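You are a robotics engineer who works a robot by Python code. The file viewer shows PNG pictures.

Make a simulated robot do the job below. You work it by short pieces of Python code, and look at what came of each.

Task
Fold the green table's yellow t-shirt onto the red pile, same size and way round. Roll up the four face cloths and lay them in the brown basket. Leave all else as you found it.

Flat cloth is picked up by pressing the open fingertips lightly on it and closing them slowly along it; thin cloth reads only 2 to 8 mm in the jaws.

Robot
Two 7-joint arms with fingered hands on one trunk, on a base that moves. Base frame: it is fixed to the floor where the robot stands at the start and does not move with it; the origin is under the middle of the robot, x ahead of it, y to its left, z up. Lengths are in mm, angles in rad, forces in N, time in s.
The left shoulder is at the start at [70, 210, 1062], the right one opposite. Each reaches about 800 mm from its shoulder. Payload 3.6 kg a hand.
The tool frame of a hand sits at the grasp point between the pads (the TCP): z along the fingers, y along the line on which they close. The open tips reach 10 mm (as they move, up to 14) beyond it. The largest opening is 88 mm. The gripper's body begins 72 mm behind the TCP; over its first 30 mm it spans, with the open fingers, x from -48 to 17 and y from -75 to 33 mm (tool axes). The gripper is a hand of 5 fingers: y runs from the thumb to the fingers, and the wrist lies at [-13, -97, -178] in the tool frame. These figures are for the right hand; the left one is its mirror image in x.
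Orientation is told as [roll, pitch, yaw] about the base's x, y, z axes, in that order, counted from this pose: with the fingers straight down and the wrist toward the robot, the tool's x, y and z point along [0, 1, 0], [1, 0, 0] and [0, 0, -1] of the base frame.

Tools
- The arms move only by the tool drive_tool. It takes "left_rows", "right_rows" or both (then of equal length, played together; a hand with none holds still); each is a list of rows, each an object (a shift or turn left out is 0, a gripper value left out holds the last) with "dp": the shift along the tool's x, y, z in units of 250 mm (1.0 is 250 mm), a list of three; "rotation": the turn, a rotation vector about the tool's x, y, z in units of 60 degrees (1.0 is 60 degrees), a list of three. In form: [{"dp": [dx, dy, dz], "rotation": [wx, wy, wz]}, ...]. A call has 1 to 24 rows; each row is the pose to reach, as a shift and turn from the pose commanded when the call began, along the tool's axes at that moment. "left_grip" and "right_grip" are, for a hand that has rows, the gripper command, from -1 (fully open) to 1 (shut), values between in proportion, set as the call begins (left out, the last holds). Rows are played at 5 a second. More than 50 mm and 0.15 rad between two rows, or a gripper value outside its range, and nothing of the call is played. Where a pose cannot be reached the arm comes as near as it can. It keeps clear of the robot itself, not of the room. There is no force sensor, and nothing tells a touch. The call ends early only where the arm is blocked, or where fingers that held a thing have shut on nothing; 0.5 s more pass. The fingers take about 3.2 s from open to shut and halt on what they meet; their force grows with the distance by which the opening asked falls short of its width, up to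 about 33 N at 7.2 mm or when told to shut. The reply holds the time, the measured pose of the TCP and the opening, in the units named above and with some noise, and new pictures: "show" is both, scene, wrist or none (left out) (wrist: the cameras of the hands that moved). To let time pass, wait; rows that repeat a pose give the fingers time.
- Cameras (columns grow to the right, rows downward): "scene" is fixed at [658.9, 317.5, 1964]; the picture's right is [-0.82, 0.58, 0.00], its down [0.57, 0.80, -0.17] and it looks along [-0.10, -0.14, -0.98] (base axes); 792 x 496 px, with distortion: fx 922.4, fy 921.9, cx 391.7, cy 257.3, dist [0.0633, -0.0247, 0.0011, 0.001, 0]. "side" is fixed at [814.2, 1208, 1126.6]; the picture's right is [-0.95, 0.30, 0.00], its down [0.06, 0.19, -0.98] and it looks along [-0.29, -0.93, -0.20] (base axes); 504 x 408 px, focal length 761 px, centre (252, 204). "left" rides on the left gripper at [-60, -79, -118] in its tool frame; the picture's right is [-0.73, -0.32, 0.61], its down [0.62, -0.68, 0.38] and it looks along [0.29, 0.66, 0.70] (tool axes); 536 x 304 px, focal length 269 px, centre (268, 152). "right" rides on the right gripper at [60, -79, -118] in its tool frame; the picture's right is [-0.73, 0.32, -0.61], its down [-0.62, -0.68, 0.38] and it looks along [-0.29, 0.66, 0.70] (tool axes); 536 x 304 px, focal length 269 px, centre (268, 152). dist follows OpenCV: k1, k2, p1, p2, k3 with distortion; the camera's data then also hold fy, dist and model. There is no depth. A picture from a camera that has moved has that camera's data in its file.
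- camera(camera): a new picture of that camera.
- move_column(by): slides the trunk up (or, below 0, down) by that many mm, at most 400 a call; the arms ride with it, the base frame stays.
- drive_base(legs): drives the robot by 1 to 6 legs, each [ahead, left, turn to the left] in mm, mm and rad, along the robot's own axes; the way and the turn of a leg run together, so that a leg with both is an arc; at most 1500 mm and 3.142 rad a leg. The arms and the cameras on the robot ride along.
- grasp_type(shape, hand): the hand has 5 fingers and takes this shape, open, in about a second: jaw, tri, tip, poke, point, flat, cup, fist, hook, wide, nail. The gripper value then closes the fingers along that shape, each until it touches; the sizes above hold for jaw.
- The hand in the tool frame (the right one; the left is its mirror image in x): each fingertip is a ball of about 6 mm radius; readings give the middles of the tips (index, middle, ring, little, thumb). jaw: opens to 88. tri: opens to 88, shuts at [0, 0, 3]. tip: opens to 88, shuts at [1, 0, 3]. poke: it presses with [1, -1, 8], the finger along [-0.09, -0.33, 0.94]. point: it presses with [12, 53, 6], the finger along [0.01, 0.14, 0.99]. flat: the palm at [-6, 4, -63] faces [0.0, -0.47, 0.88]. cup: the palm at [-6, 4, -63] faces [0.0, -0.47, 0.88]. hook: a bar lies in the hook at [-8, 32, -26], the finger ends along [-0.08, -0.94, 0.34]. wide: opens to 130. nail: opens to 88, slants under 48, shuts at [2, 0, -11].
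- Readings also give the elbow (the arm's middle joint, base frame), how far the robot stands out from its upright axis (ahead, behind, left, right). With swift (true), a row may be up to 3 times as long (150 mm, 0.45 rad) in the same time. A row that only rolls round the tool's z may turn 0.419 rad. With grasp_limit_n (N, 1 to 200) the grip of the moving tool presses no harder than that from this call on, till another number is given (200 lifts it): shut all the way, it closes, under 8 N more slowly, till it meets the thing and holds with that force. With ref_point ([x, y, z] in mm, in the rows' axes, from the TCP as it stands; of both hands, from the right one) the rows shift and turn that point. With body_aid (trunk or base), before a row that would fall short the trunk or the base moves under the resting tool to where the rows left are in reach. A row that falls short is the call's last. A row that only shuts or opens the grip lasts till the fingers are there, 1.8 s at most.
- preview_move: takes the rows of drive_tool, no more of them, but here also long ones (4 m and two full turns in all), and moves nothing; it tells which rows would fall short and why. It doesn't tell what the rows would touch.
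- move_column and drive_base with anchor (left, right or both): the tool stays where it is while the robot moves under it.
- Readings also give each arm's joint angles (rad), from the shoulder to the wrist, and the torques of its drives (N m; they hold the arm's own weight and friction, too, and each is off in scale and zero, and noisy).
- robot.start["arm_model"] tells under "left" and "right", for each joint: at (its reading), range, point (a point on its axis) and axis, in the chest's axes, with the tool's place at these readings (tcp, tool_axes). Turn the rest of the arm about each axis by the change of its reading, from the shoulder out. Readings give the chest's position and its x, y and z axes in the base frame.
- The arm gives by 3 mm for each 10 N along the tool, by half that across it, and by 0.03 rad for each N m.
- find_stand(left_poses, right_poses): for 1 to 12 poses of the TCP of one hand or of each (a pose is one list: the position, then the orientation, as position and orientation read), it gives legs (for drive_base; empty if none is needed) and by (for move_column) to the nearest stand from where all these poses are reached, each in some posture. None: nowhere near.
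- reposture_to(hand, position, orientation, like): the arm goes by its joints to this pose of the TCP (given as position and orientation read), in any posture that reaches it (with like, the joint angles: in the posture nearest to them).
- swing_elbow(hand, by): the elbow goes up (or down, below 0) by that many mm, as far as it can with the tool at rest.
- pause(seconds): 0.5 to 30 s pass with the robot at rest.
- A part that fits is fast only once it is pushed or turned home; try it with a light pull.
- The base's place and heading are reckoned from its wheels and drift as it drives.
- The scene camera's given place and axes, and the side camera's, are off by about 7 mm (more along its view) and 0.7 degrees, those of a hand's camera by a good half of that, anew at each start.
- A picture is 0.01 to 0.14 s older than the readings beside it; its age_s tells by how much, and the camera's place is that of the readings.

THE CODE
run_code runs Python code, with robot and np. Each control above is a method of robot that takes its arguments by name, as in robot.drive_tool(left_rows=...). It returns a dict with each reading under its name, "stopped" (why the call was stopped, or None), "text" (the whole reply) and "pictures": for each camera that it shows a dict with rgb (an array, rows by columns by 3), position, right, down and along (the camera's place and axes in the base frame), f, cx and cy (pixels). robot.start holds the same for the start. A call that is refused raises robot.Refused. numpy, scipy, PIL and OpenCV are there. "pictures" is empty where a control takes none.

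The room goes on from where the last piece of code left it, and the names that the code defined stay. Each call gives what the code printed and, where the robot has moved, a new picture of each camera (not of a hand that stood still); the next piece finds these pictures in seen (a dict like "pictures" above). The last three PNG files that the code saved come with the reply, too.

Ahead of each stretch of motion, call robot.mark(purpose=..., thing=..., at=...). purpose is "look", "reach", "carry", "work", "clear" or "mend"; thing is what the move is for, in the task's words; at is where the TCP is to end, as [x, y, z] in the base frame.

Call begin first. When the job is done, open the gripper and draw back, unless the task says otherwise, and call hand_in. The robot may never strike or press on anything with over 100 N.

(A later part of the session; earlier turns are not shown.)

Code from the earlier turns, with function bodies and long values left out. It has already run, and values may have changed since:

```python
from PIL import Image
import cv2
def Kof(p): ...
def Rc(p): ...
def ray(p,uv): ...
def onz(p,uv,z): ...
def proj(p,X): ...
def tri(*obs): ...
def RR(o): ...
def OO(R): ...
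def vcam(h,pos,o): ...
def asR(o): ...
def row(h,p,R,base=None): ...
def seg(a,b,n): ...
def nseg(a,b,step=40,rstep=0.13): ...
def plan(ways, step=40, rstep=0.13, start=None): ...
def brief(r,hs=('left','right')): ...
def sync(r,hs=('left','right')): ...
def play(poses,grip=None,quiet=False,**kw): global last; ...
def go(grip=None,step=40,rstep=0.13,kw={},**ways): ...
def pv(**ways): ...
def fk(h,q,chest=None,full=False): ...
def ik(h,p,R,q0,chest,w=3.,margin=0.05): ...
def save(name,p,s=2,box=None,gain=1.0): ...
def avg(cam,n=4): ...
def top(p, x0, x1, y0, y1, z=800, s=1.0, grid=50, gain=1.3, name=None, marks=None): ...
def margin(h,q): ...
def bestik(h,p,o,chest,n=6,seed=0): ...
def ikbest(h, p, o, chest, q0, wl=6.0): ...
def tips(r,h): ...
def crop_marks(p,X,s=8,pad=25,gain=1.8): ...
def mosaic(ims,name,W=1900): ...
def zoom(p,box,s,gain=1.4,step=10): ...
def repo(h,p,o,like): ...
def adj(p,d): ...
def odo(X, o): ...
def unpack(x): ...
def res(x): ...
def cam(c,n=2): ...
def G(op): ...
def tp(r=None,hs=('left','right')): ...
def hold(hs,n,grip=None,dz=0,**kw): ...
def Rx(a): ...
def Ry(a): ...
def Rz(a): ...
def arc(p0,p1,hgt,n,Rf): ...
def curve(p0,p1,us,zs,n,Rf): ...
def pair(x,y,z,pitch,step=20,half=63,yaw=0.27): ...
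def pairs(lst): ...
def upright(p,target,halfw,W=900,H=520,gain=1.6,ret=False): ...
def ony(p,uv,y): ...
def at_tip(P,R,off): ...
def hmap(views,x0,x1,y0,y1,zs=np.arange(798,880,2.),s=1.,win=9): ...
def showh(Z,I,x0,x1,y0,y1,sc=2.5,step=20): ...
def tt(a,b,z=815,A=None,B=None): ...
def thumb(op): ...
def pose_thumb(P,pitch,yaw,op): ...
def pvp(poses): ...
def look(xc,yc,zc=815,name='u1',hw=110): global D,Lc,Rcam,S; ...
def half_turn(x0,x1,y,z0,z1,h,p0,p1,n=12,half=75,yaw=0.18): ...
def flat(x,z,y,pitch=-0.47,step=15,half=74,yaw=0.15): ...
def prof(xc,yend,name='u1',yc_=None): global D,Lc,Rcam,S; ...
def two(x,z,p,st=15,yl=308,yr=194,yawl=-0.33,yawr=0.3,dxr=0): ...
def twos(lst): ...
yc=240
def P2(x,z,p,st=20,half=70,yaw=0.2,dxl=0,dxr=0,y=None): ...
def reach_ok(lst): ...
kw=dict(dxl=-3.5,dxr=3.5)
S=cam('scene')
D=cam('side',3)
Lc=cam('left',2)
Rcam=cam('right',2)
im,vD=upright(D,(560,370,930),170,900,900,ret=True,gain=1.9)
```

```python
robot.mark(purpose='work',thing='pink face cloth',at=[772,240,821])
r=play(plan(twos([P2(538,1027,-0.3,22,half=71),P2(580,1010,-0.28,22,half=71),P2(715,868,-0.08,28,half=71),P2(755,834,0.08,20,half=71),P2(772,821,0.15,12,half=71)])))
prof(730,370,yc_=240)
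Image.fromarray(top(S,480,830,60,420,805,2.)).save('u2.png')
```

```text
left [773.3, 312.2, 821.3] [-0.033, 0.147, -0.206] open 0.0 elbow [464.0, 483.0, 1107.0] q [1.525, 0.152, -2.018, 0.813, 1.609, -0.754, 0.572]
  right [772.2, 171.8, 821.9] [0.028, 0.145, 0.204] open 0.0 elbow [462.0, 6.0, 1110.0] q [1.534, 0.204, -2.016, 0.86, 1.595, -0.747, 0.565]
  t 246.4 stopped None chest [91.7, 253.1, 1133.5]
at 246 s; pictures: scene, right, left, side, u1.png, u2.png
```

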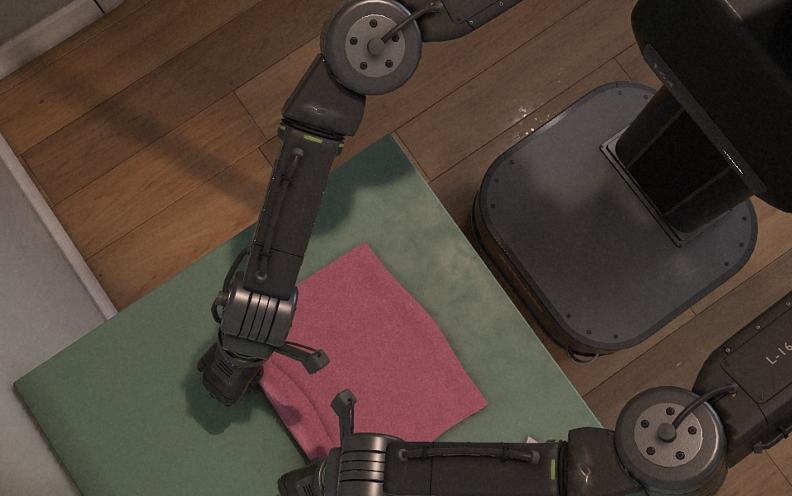

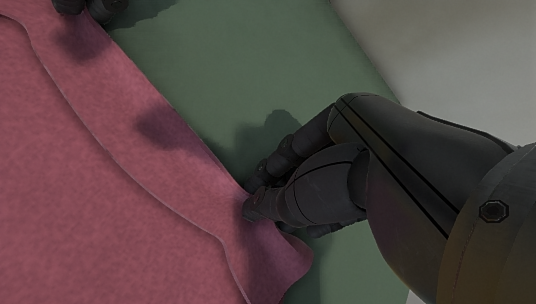

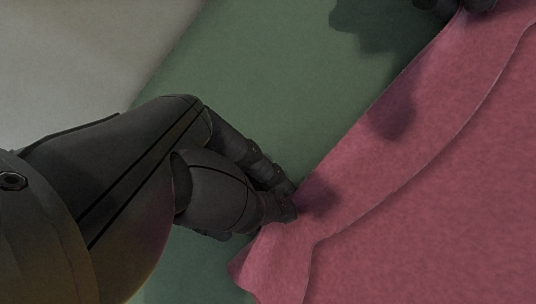

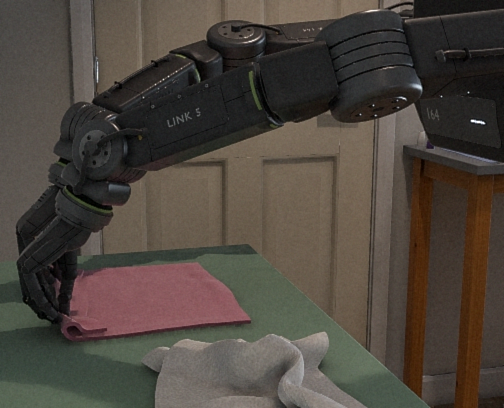

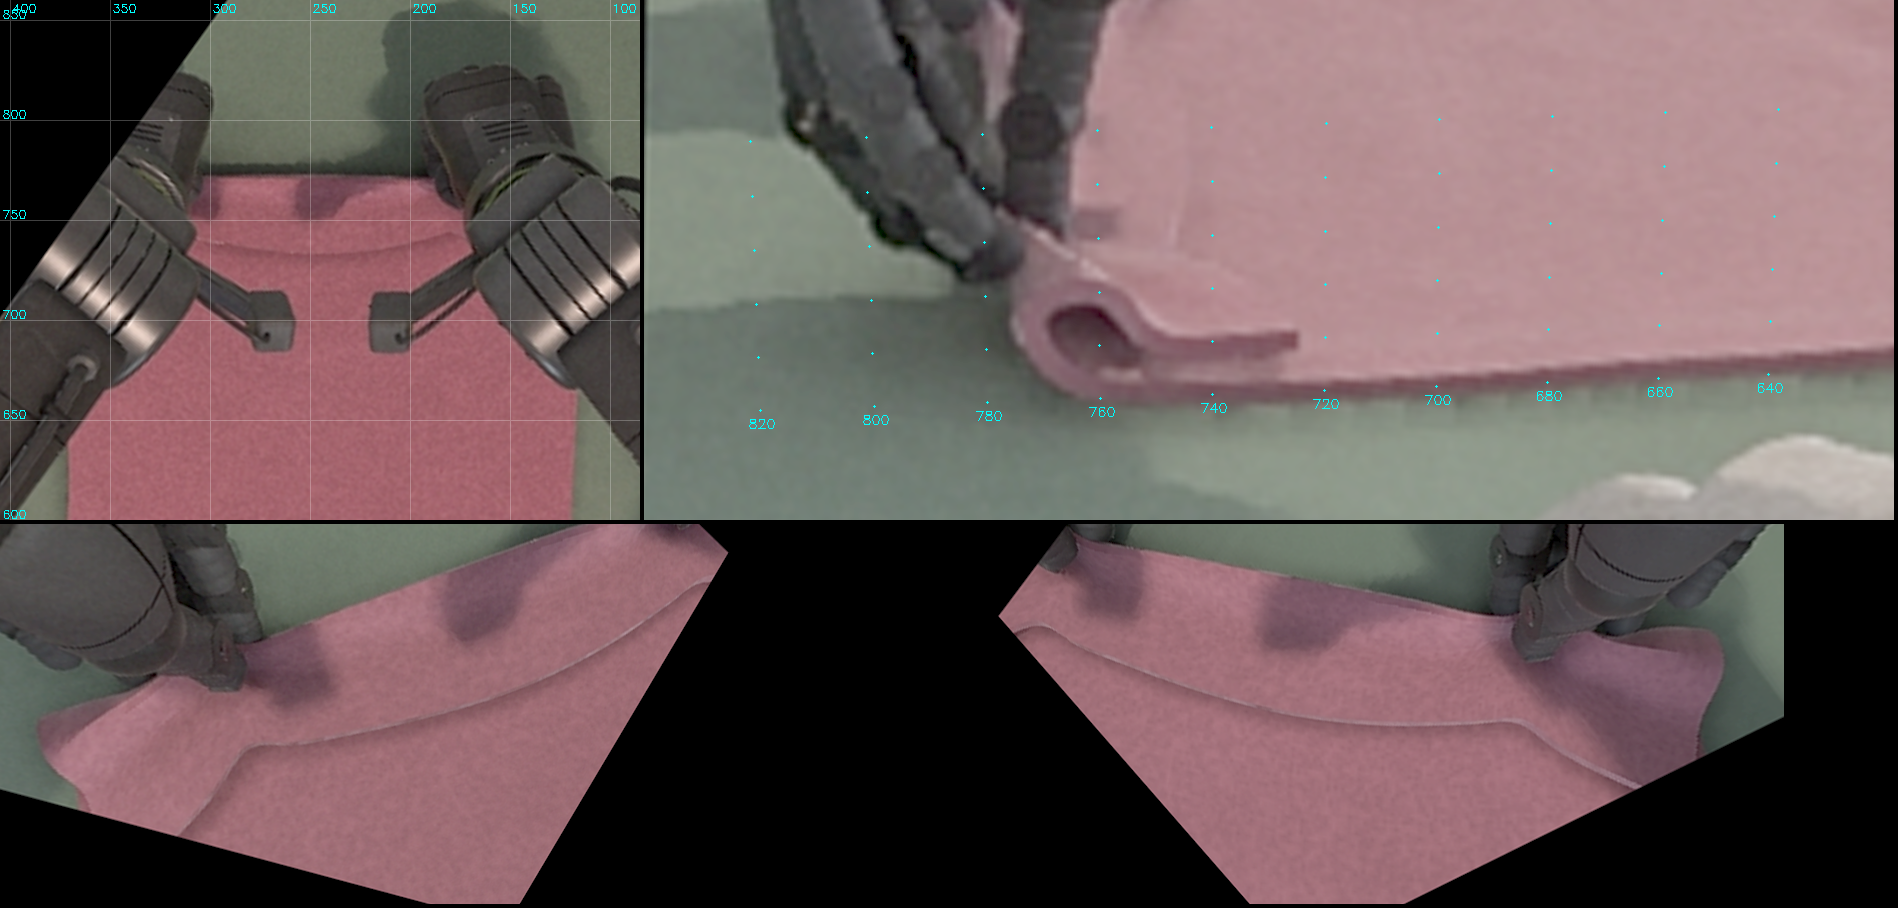

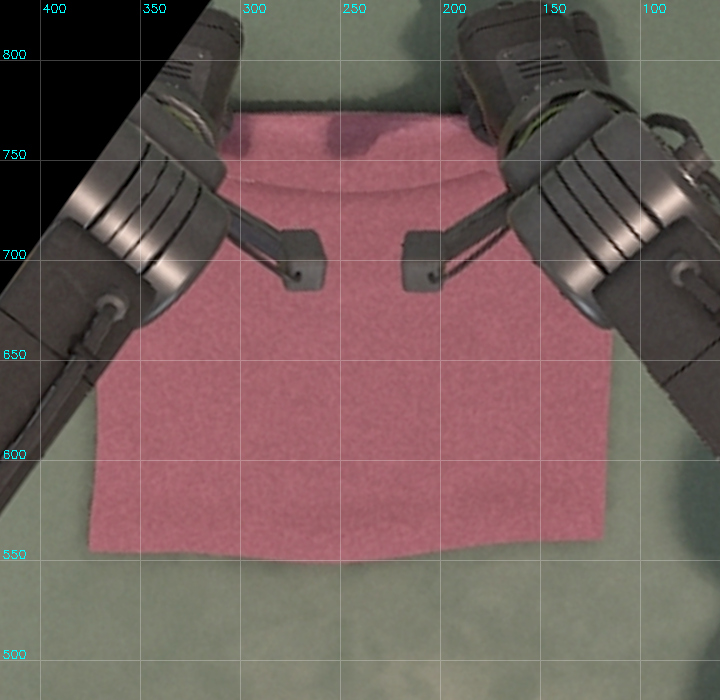

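```python
robot.mark(purpose='work',thing='pink face cloth',at=[692,240,822])
h=71
ps=plan(twos([P2(768,836,-0.1,12,half=h),P2(756,845,-0.42,12,half=h),P2(738,848,-0.68,12,half=h),P2(718,844,-0.75,12,half=h),P2(702,834,-0.75,12,half=h),P2(692,822,-0.72,10,half=h)]),rstep=0.14)
if pvp(ps):
    r=play(ps); tp(); prof(720,370,yc_=240)
```

```text
left [692.4, 312.9, 822.4] [0.166, -0.705, -0.257] open 0.0 elbow [434.0, 578.0, 1059.0] q [1.358, 0.464, -2.089, 1.716, -0.298, -1.215, 1.969]
  right [690.9, 171.3, 822.8] [-0.18, -0.705, 0.267] open 0.0 elbow [424.0, -92.0, 1058.0] q [1.344, 0.532, -2.07, 1.745, -0.339, -1.182, 1.946]
  t 249.5 stopped None chest [90.9, 253.3, 1133.5]
   left tool tips [[-6.7, 6.1, 5.0], [9.1, 5.9, 4.8], [22.2, -0.7, 0.6], [36.1, 0.8, -9.6], [0.4, -4.0, 3.5]] 
      z bottoms [815.8 817.8 818.3 828.7 811.2] tq [13.09, 1.15, 4.47, -0.25, -0.48, -0.51, -0.09]
   right tool tips [[5.8, 6.9, 3.8], [-9.5, 6.9, 5.0], [-24.2, -1.7, -0.5], [-36.2, -0.4, -9.9], [0.0, -4.2, 2.7]] 
      z bottoms [817.6 818.8 819.4 828.9 812.1] tq [11.53, 0.71, 4.54, 0.77, -0.49, -0.49, 0.01]
at 249 s; pictures: scene, right, left, side, u1.png
```

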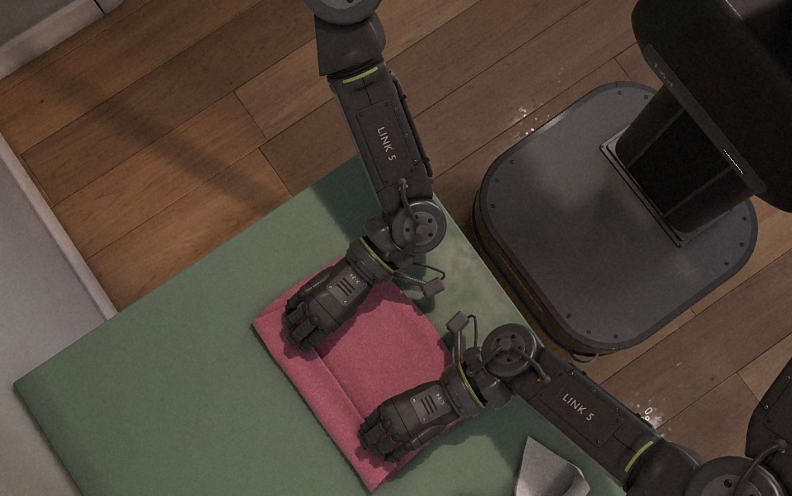

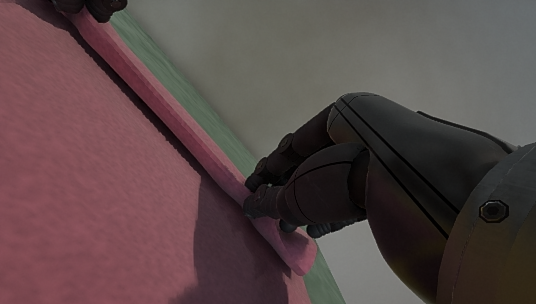

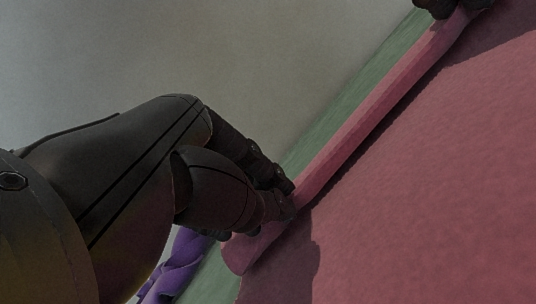

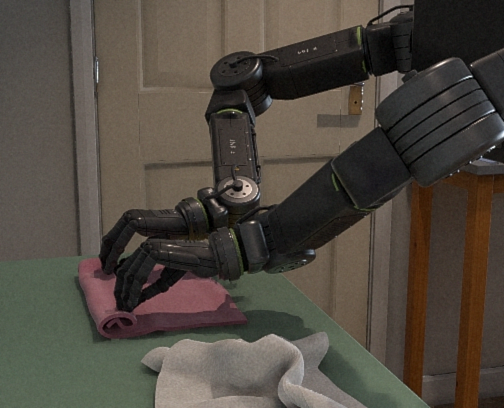

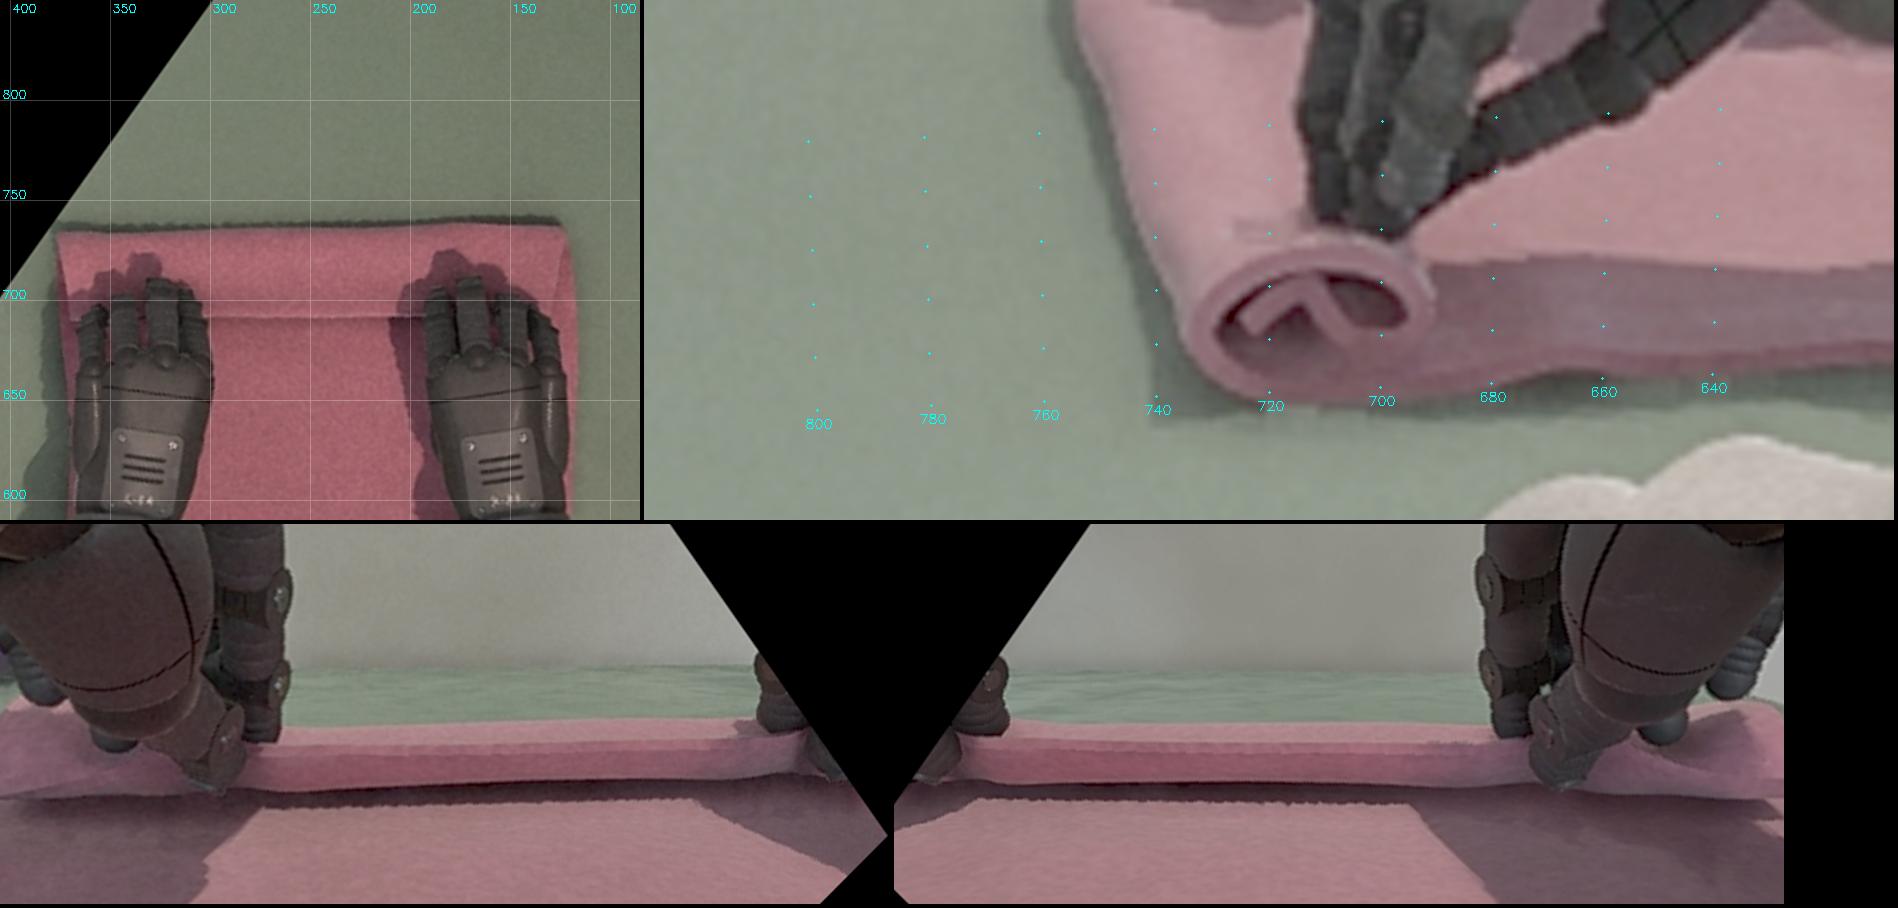

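```python
robot.mark(purpose='reach',thing='pink face cloth',at=[722,240,852])
ps=plan(twos([P2(690,826,-0.72,1.5,half=71),P2(679,830,-0.70,6,half=71),P2(680,850,-0.45,15,half=70),P2(705,858,0.0,15,half=68),P2(728,850,0.33,15,half=67,yaw=0.22)]),rstep=0.14)
print(len(ps['left']))
if pvp(ps):
    r=play(ps,{'left':G(25),'right':G(25)}); tp(); prof(720,370,yc_=240)
```

```text
14
  left [728.5, 309.2, 850.3] [-0.079, 0.323, -0.236] open 25.4 elbow [463.0, 505.0, 1122.0] q [1.555, 0.229, -1.883, 0.956, 1.634, -0.986, 0.557]
  right [727.7, 175.9, 851.3] [0.072, 0.321, 0.232] open 27.3 elbow [460.0, -14.0, 1128.0] q [1.578, 0.274, -1.918, 0.998, 1.656, -0.967, 0.543]
  t 252.9 stopped None chest [91.6, 253.3, 1135.8]
   left tool tips [[-5.3, 19.2, 2.9], [8.6, 18.6, 2.9], [23.3, 19.1, 0.9], [35.9, 21.1, -10.2], [-0.2, -18.7, 2.4]] 
      z bottoms [835.9 835.  835.6 844.6 848. ] tq [16.95, -0.05, 4.01, -1.14, -0.15, 0.33, -0.02]
   right tool tips [[5.7, 19.2, 3.1], [-8.8, 18.3, 2.8], [-22.8, 19.2, -0.8], [-36.0, 19.9, -10.3], [-0.7, -18.9, 1.3]] 
      z bottoms [836.7 836.3 838.4 846.3 850. ] tq [15.02, 0.32, 4.77, -1.02, -0.05, 0.2, -0.03]
at 253 s; pictures: scene, right, left, side, u1.png
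```

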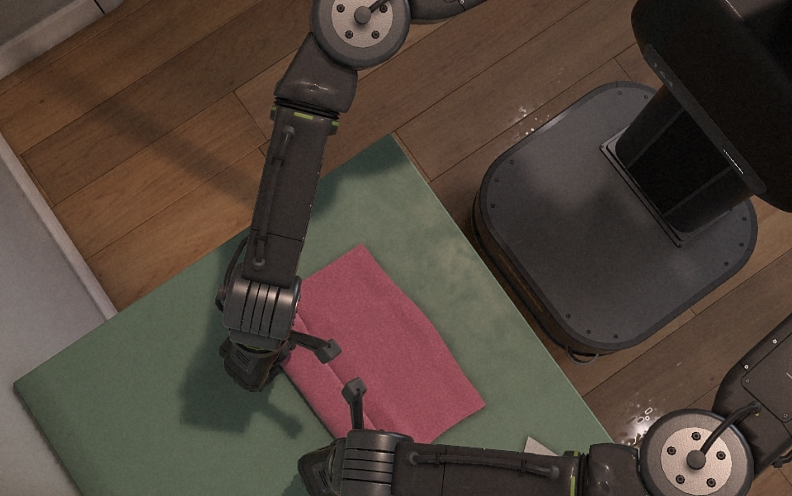

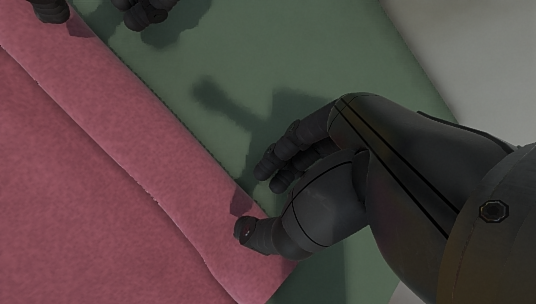

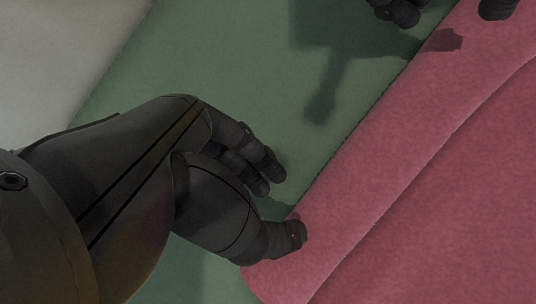

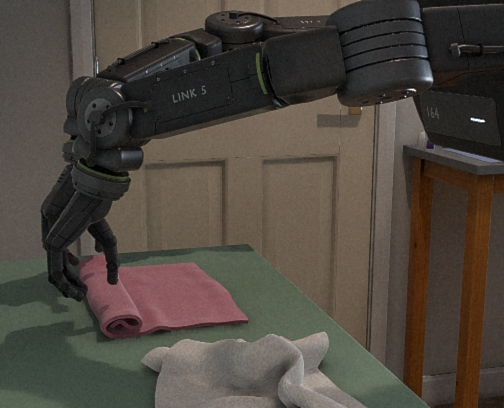

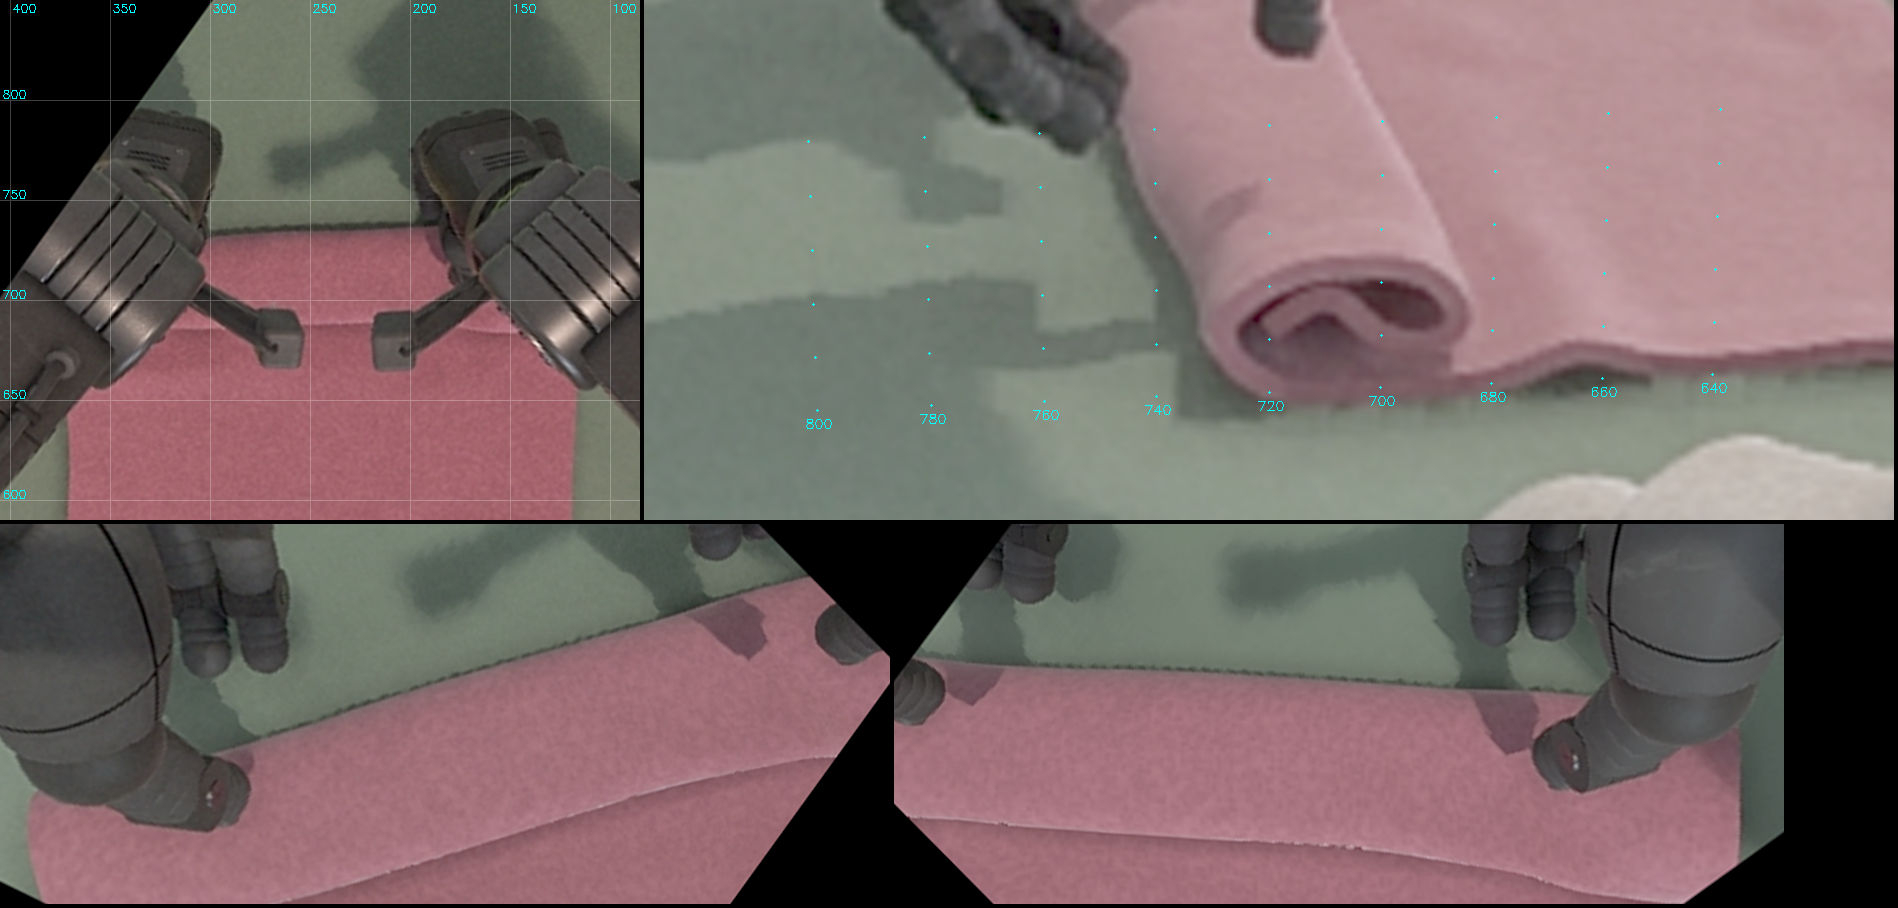

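```python
robot.mark(purpose='reach',thing='pink face cloth',at=[723,240,818])
k=dict(half=67,yaw=0.22,dxl=-2.5,dxr=2.5)
r=play(plan(twos([P2(726,832,0.33,12,**k),P2(723.5,817.5,0.33,7,**k)])),quiet=True)
r=play(plan(twos([P2(716,818.5,0.33,1.6,**k)])),{'left':1,'right':1})
tp(); prof(710,370,yc_=240)
```

```text
left [714.8, 308.1, 818.8] [-0.077, 0.321, -0.234] open 0.0 elbow [462.0, 510.0, 1114.0] q [1.538, 0.243, -1.953, 1.023, 1.616, -0.909, 0.627]
  right [718.8, 175.4, 818.9] [0.072, 0.319, 0.232] open 5.1 elbow [459.0, -16.0, 1116.0] q [1.545, 0.278, -1.969, 1.025, 1.639, -0.897, 0.579]
  t 256.2 stopped None chest [91.8, 253.1, 1134.6]
   left tool tips [[-5.2, 2.3, 2.5], [7.8, 1.0, 3.6], [23.3, -1.7, -0.2], [35.9, 0.7, -9.3], [-0.3, -11.2, 4.3]] 
      z bottoms [810.1 808.5 811.8 818.8 812.3] tq [15.65, 0.66, 3.55, -1.78, -0.14, -0.1, -0.15]
   right tool tips [[6.2, 10.4, 3.3], [-8.1, 8.3, 3.2], [-22.2, 4.5, 0.0], [-36.1, 4.7, -9.2], [2.1, -3.7, 0.2]] 
      z bottoms [806.9 806.7 810.  817.7 814. ] tq [14.69, 0.72, 4.35, -1.59, -0.2, 0.01, -0.09]
at 257 s; pictures: scene, right, left, side, u1.png
```

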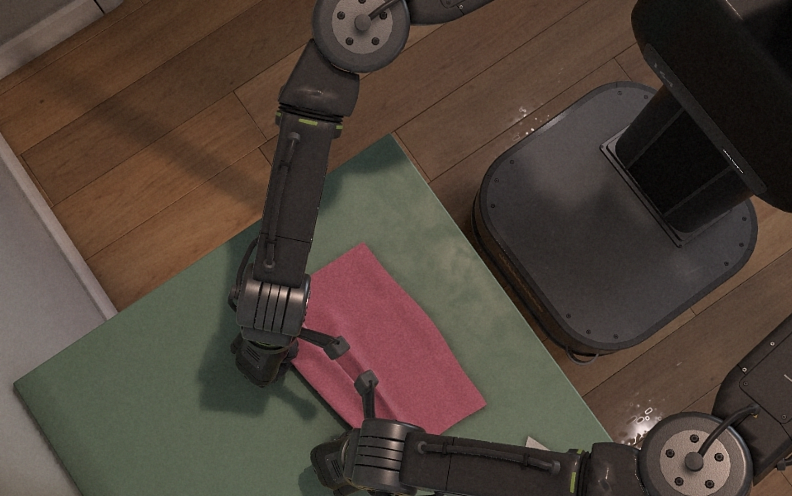

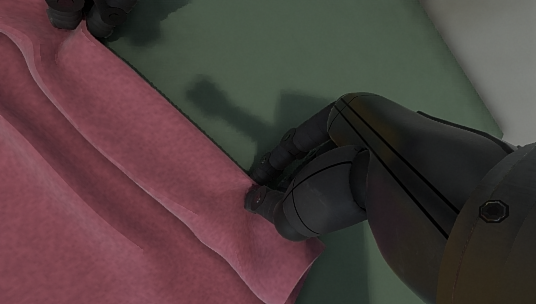

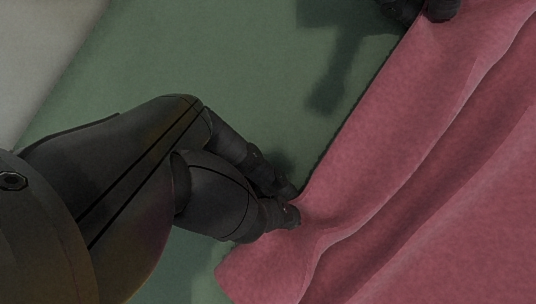

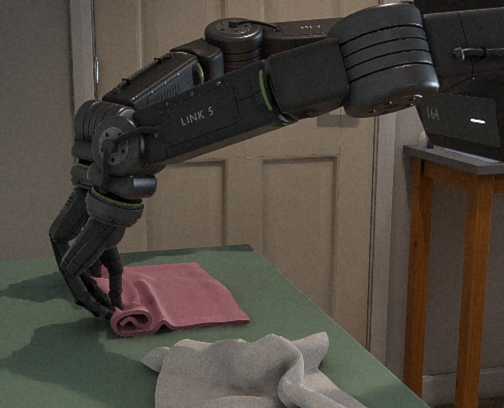

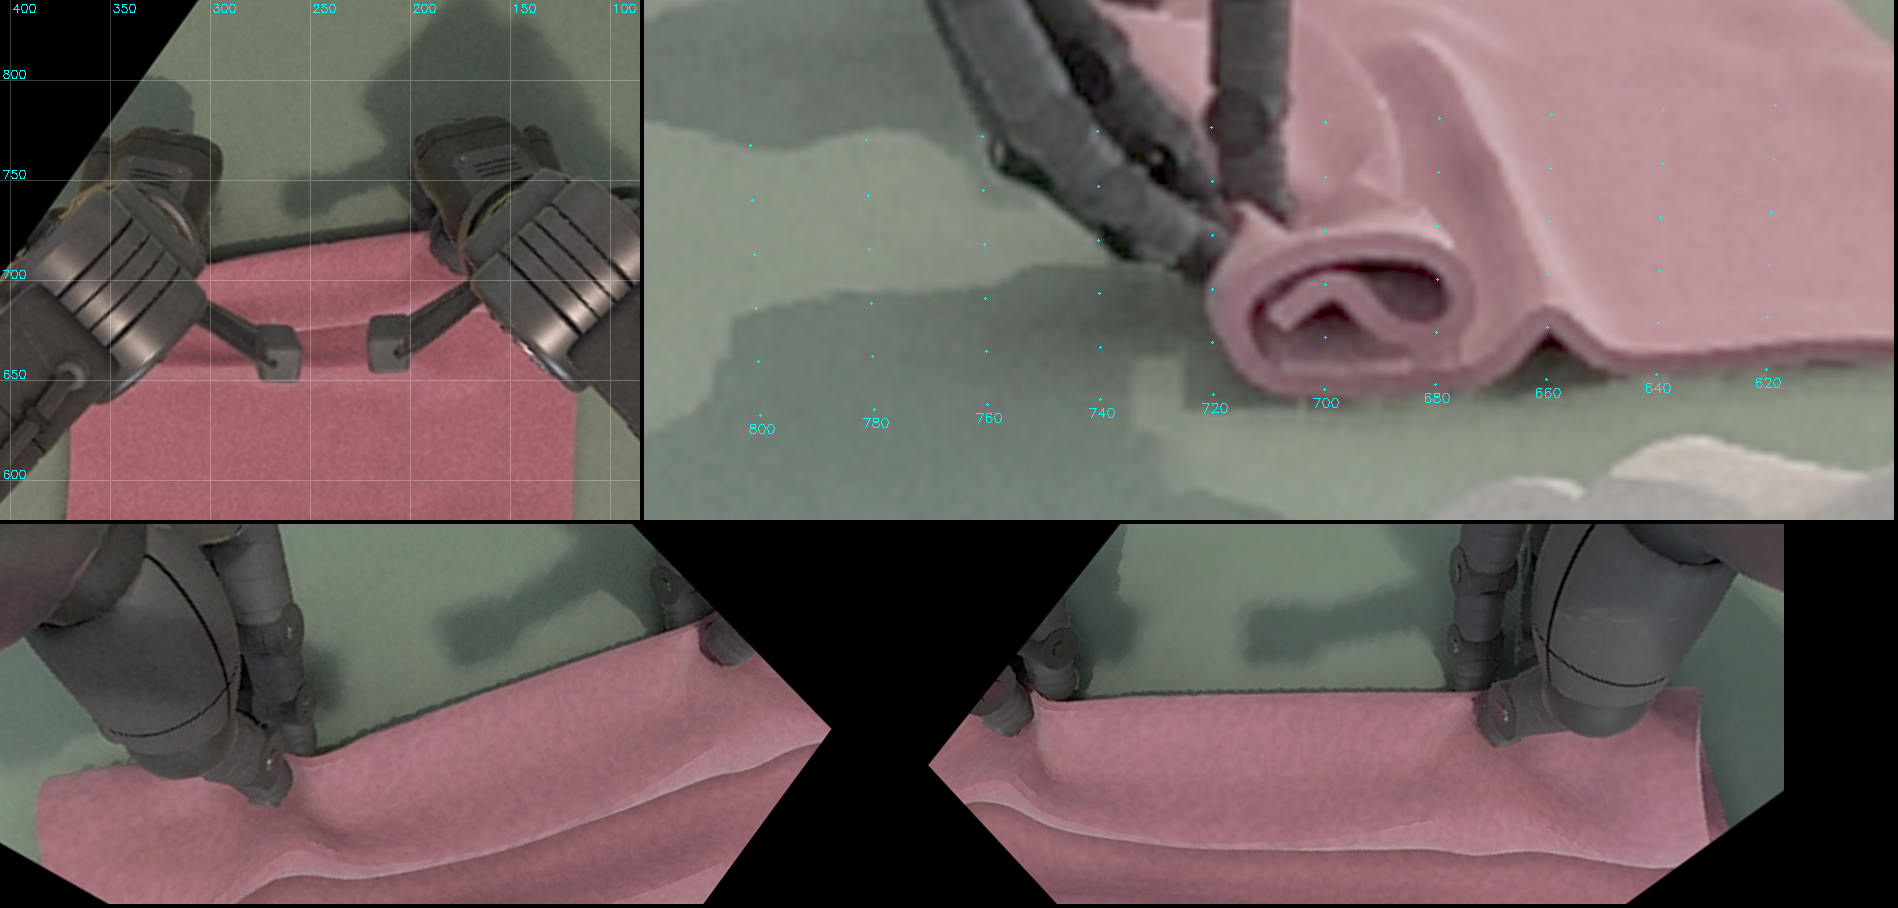

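```python
robot.mark(purpose='work',thing='pink face cloth',at=[657,240,829])
k=dict(half=67,yaw=0.22)
ps=plan(twos([P2(728,824,0.2,10,dxr=1,**k),P2(722,839,-0.22,12,**k),P2(703,850,-0.72,12,**k),P2(685,851,-0.77,12,**k)]),rstep=0.14)
if pvp(ps):
    r=play(ps); tp(); prof(690,370,yc_=240)
```

```text
left [685.7, 309.2, 850.7] [0.204, -0.747, -0.298] open 0.0 elbow [434.0, 584.0, 1071.0] q [1.395, 0.487, -2.084, 1.798, -0.312, -1.265, 1.925]
  right [684.6, 175.2, 851.6] [-0.209, -0.747, 0.304] open 0.4 elbow [423.0, -98.0, 1069.0] q [1.381, 0.557, -2.065, 1.827, -0.353, -1.229, 1.908]
  t 259.7 stopped None chest [91.1, 253.1, 1134.4]
   left tool tips [[-5.5, 4.0, 3.9], [8.5, 0.7, 3.4], [23.3, -1.7, -0.2], [35.1, 0.2, -9.7], [0.1, -6.9, 2.8]] 
      z bottoms [843.8 844.  847.2 857.  838. ] tq [13.25, 0.49, 4.74, 0.12, -0.6, -0.4, -0.06]
   right tool tips [[5.4, 12.1, 5.6], [-9.2, 4.7, 2.1], [-23.2, 1.1, 0.5], [-35.9, 2.6, -9.9], [3.3, -0.1, 0.1]] 
      z bottoms [849.  848.7 849.5 859.9 845. ] tq [12.04, 0.1, 5.26, 1.23, -0.58, -0.45, -0.02]
at 260 s; pictures: scene, right, left, side, u1.png
```

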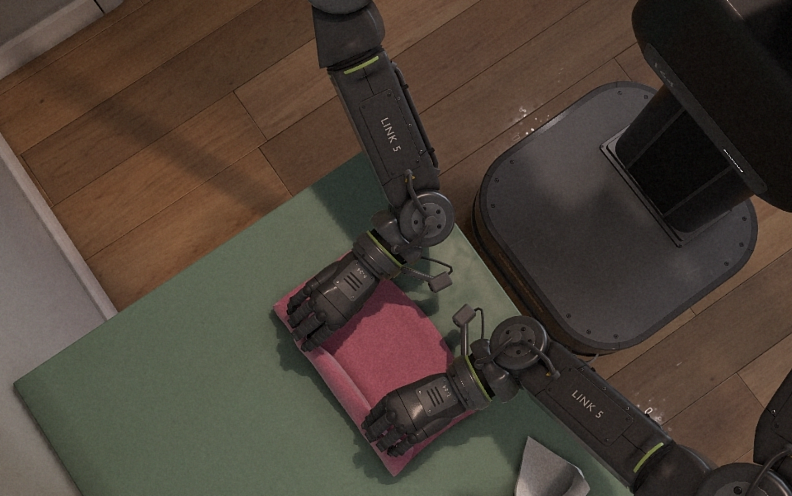

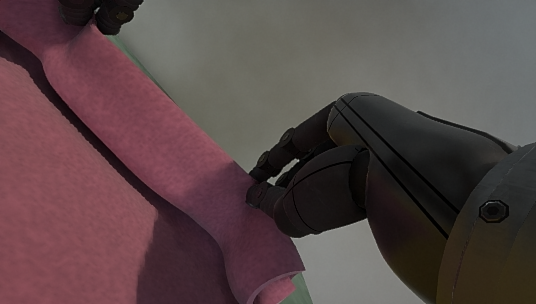

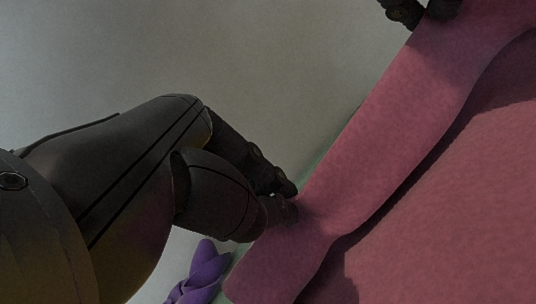

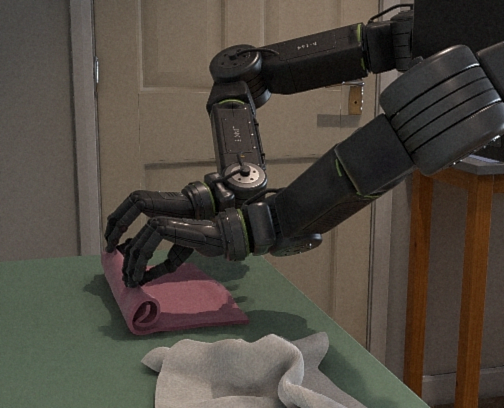

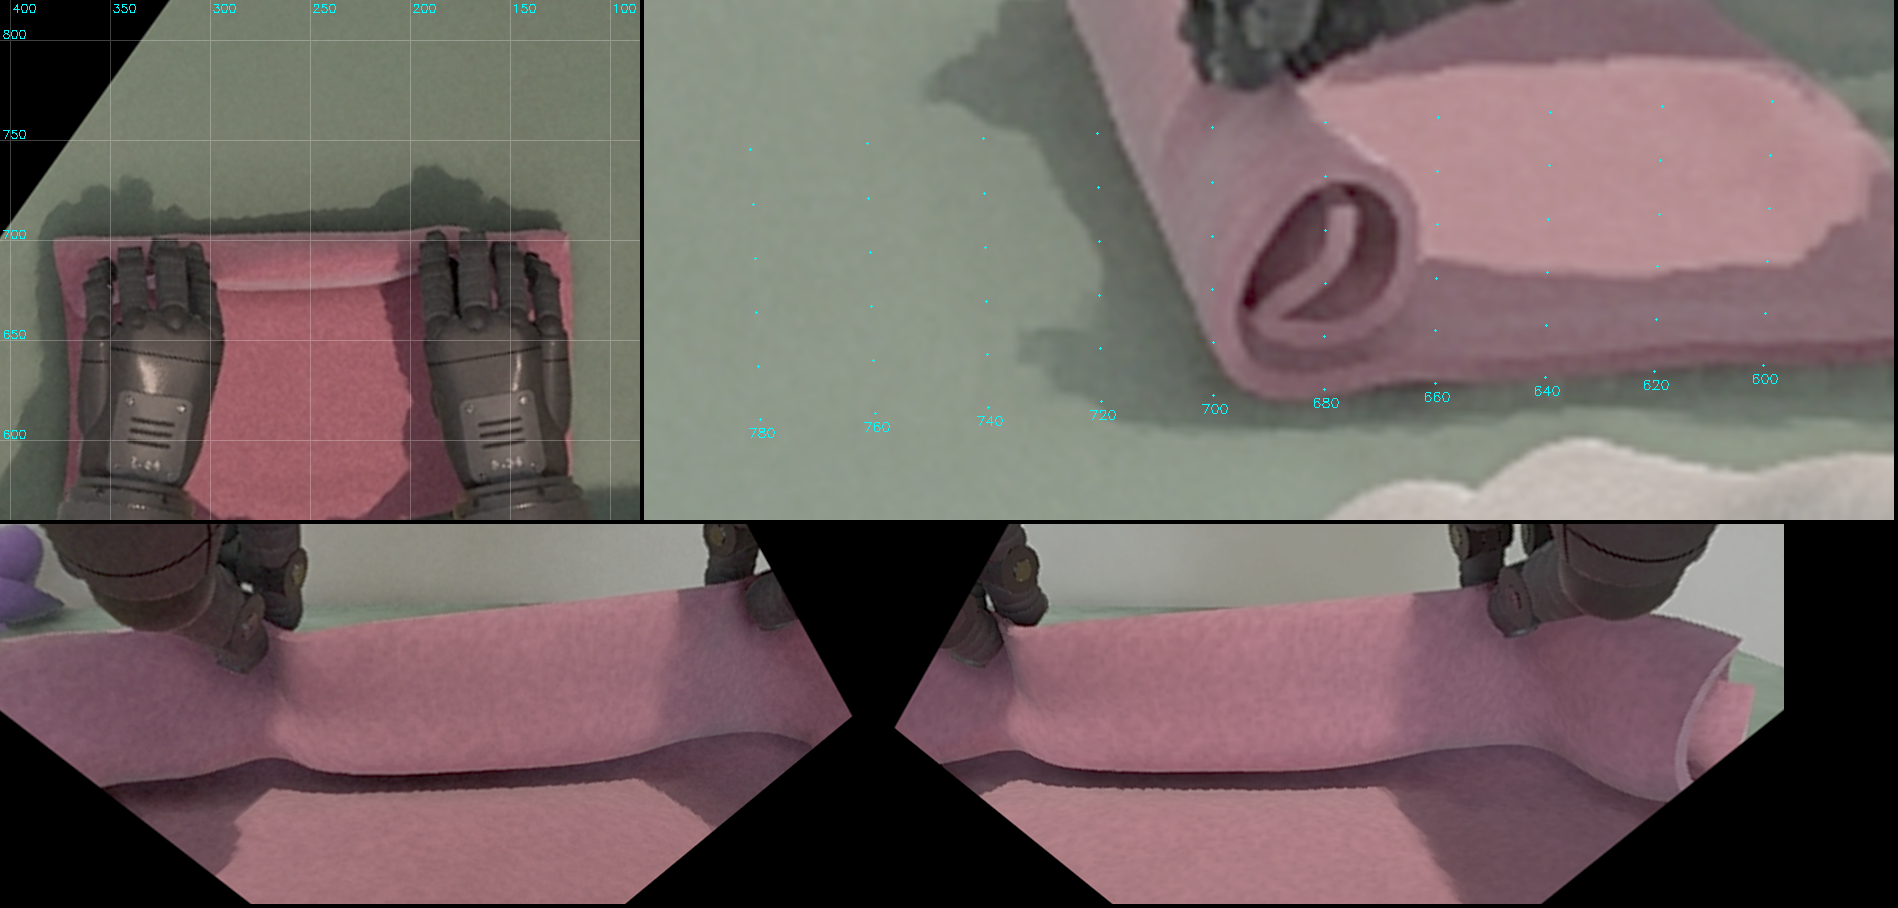

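```python
k=dict(half=67,yaw=0.22)
r=play(plan(twos([P2(670,840,-0.77,10,**k),P2(657,827,-0.75,10,**k)])))
prof(670,370,yc_=240,name='u0')
robot.mark(purpose='reach',thing='pink face cloth',at=[690,240,860])
ps=plan(twos([P2(655,831,-0.75,1.5,**k),P2(643,834,-0.72,6,**k),P2(644,856,-0.45,15,**k),P2(668,866,0.0,15,**k),P2(690,860,0.33,15,**k)]),rstep=0.14)
if pvp(ps):
    r=play(ps,{'left':G(27),'right':G(27)}); prof(670,370,yc_=240)
```

```text
left [657.9, 309.1, 827.4] [0.197, -0.733, -0.293] open 0.0 elbow [417.0, 596.0, 1032.0] q [1.239, 0.534, -1.976, 1.841, -0.405, -1.293, 1.838]
  right [656.8, 175.3, 827.5] [-0.206, -0.735, 0.302] open 0.4 elbow [408.0, -108.0, 1037.0] q [1.246, 0.595, -1.986, 1.869, -0.433, -1.262, 1.847]
  t 261.1 stopped None chest [90.6, 253.1, 1133.4]
  left [690.7, 309.2, 859.9] [-0.079, 0.321, -0.232] open 27.7 elbow [453.0, 548.0, 1107.0] q [1.489, 0.374, -1.681, 1.25, 1.377, -1.117, 0.74]
  right [689.2, 175.2, 860.4] [0.068, 0.323, 0.229] open 28.5 elbow [449.0, -54.0, 1127.0] q [1.573, 0.408, -1.819, 1.283, 1.471, -1.042, 0.731]
  t 266.4 stopped None chest [91.8, 253.2, 1134.0]
at 266 s; pictures: scene, right, left, side, u0.png, u1.png
```

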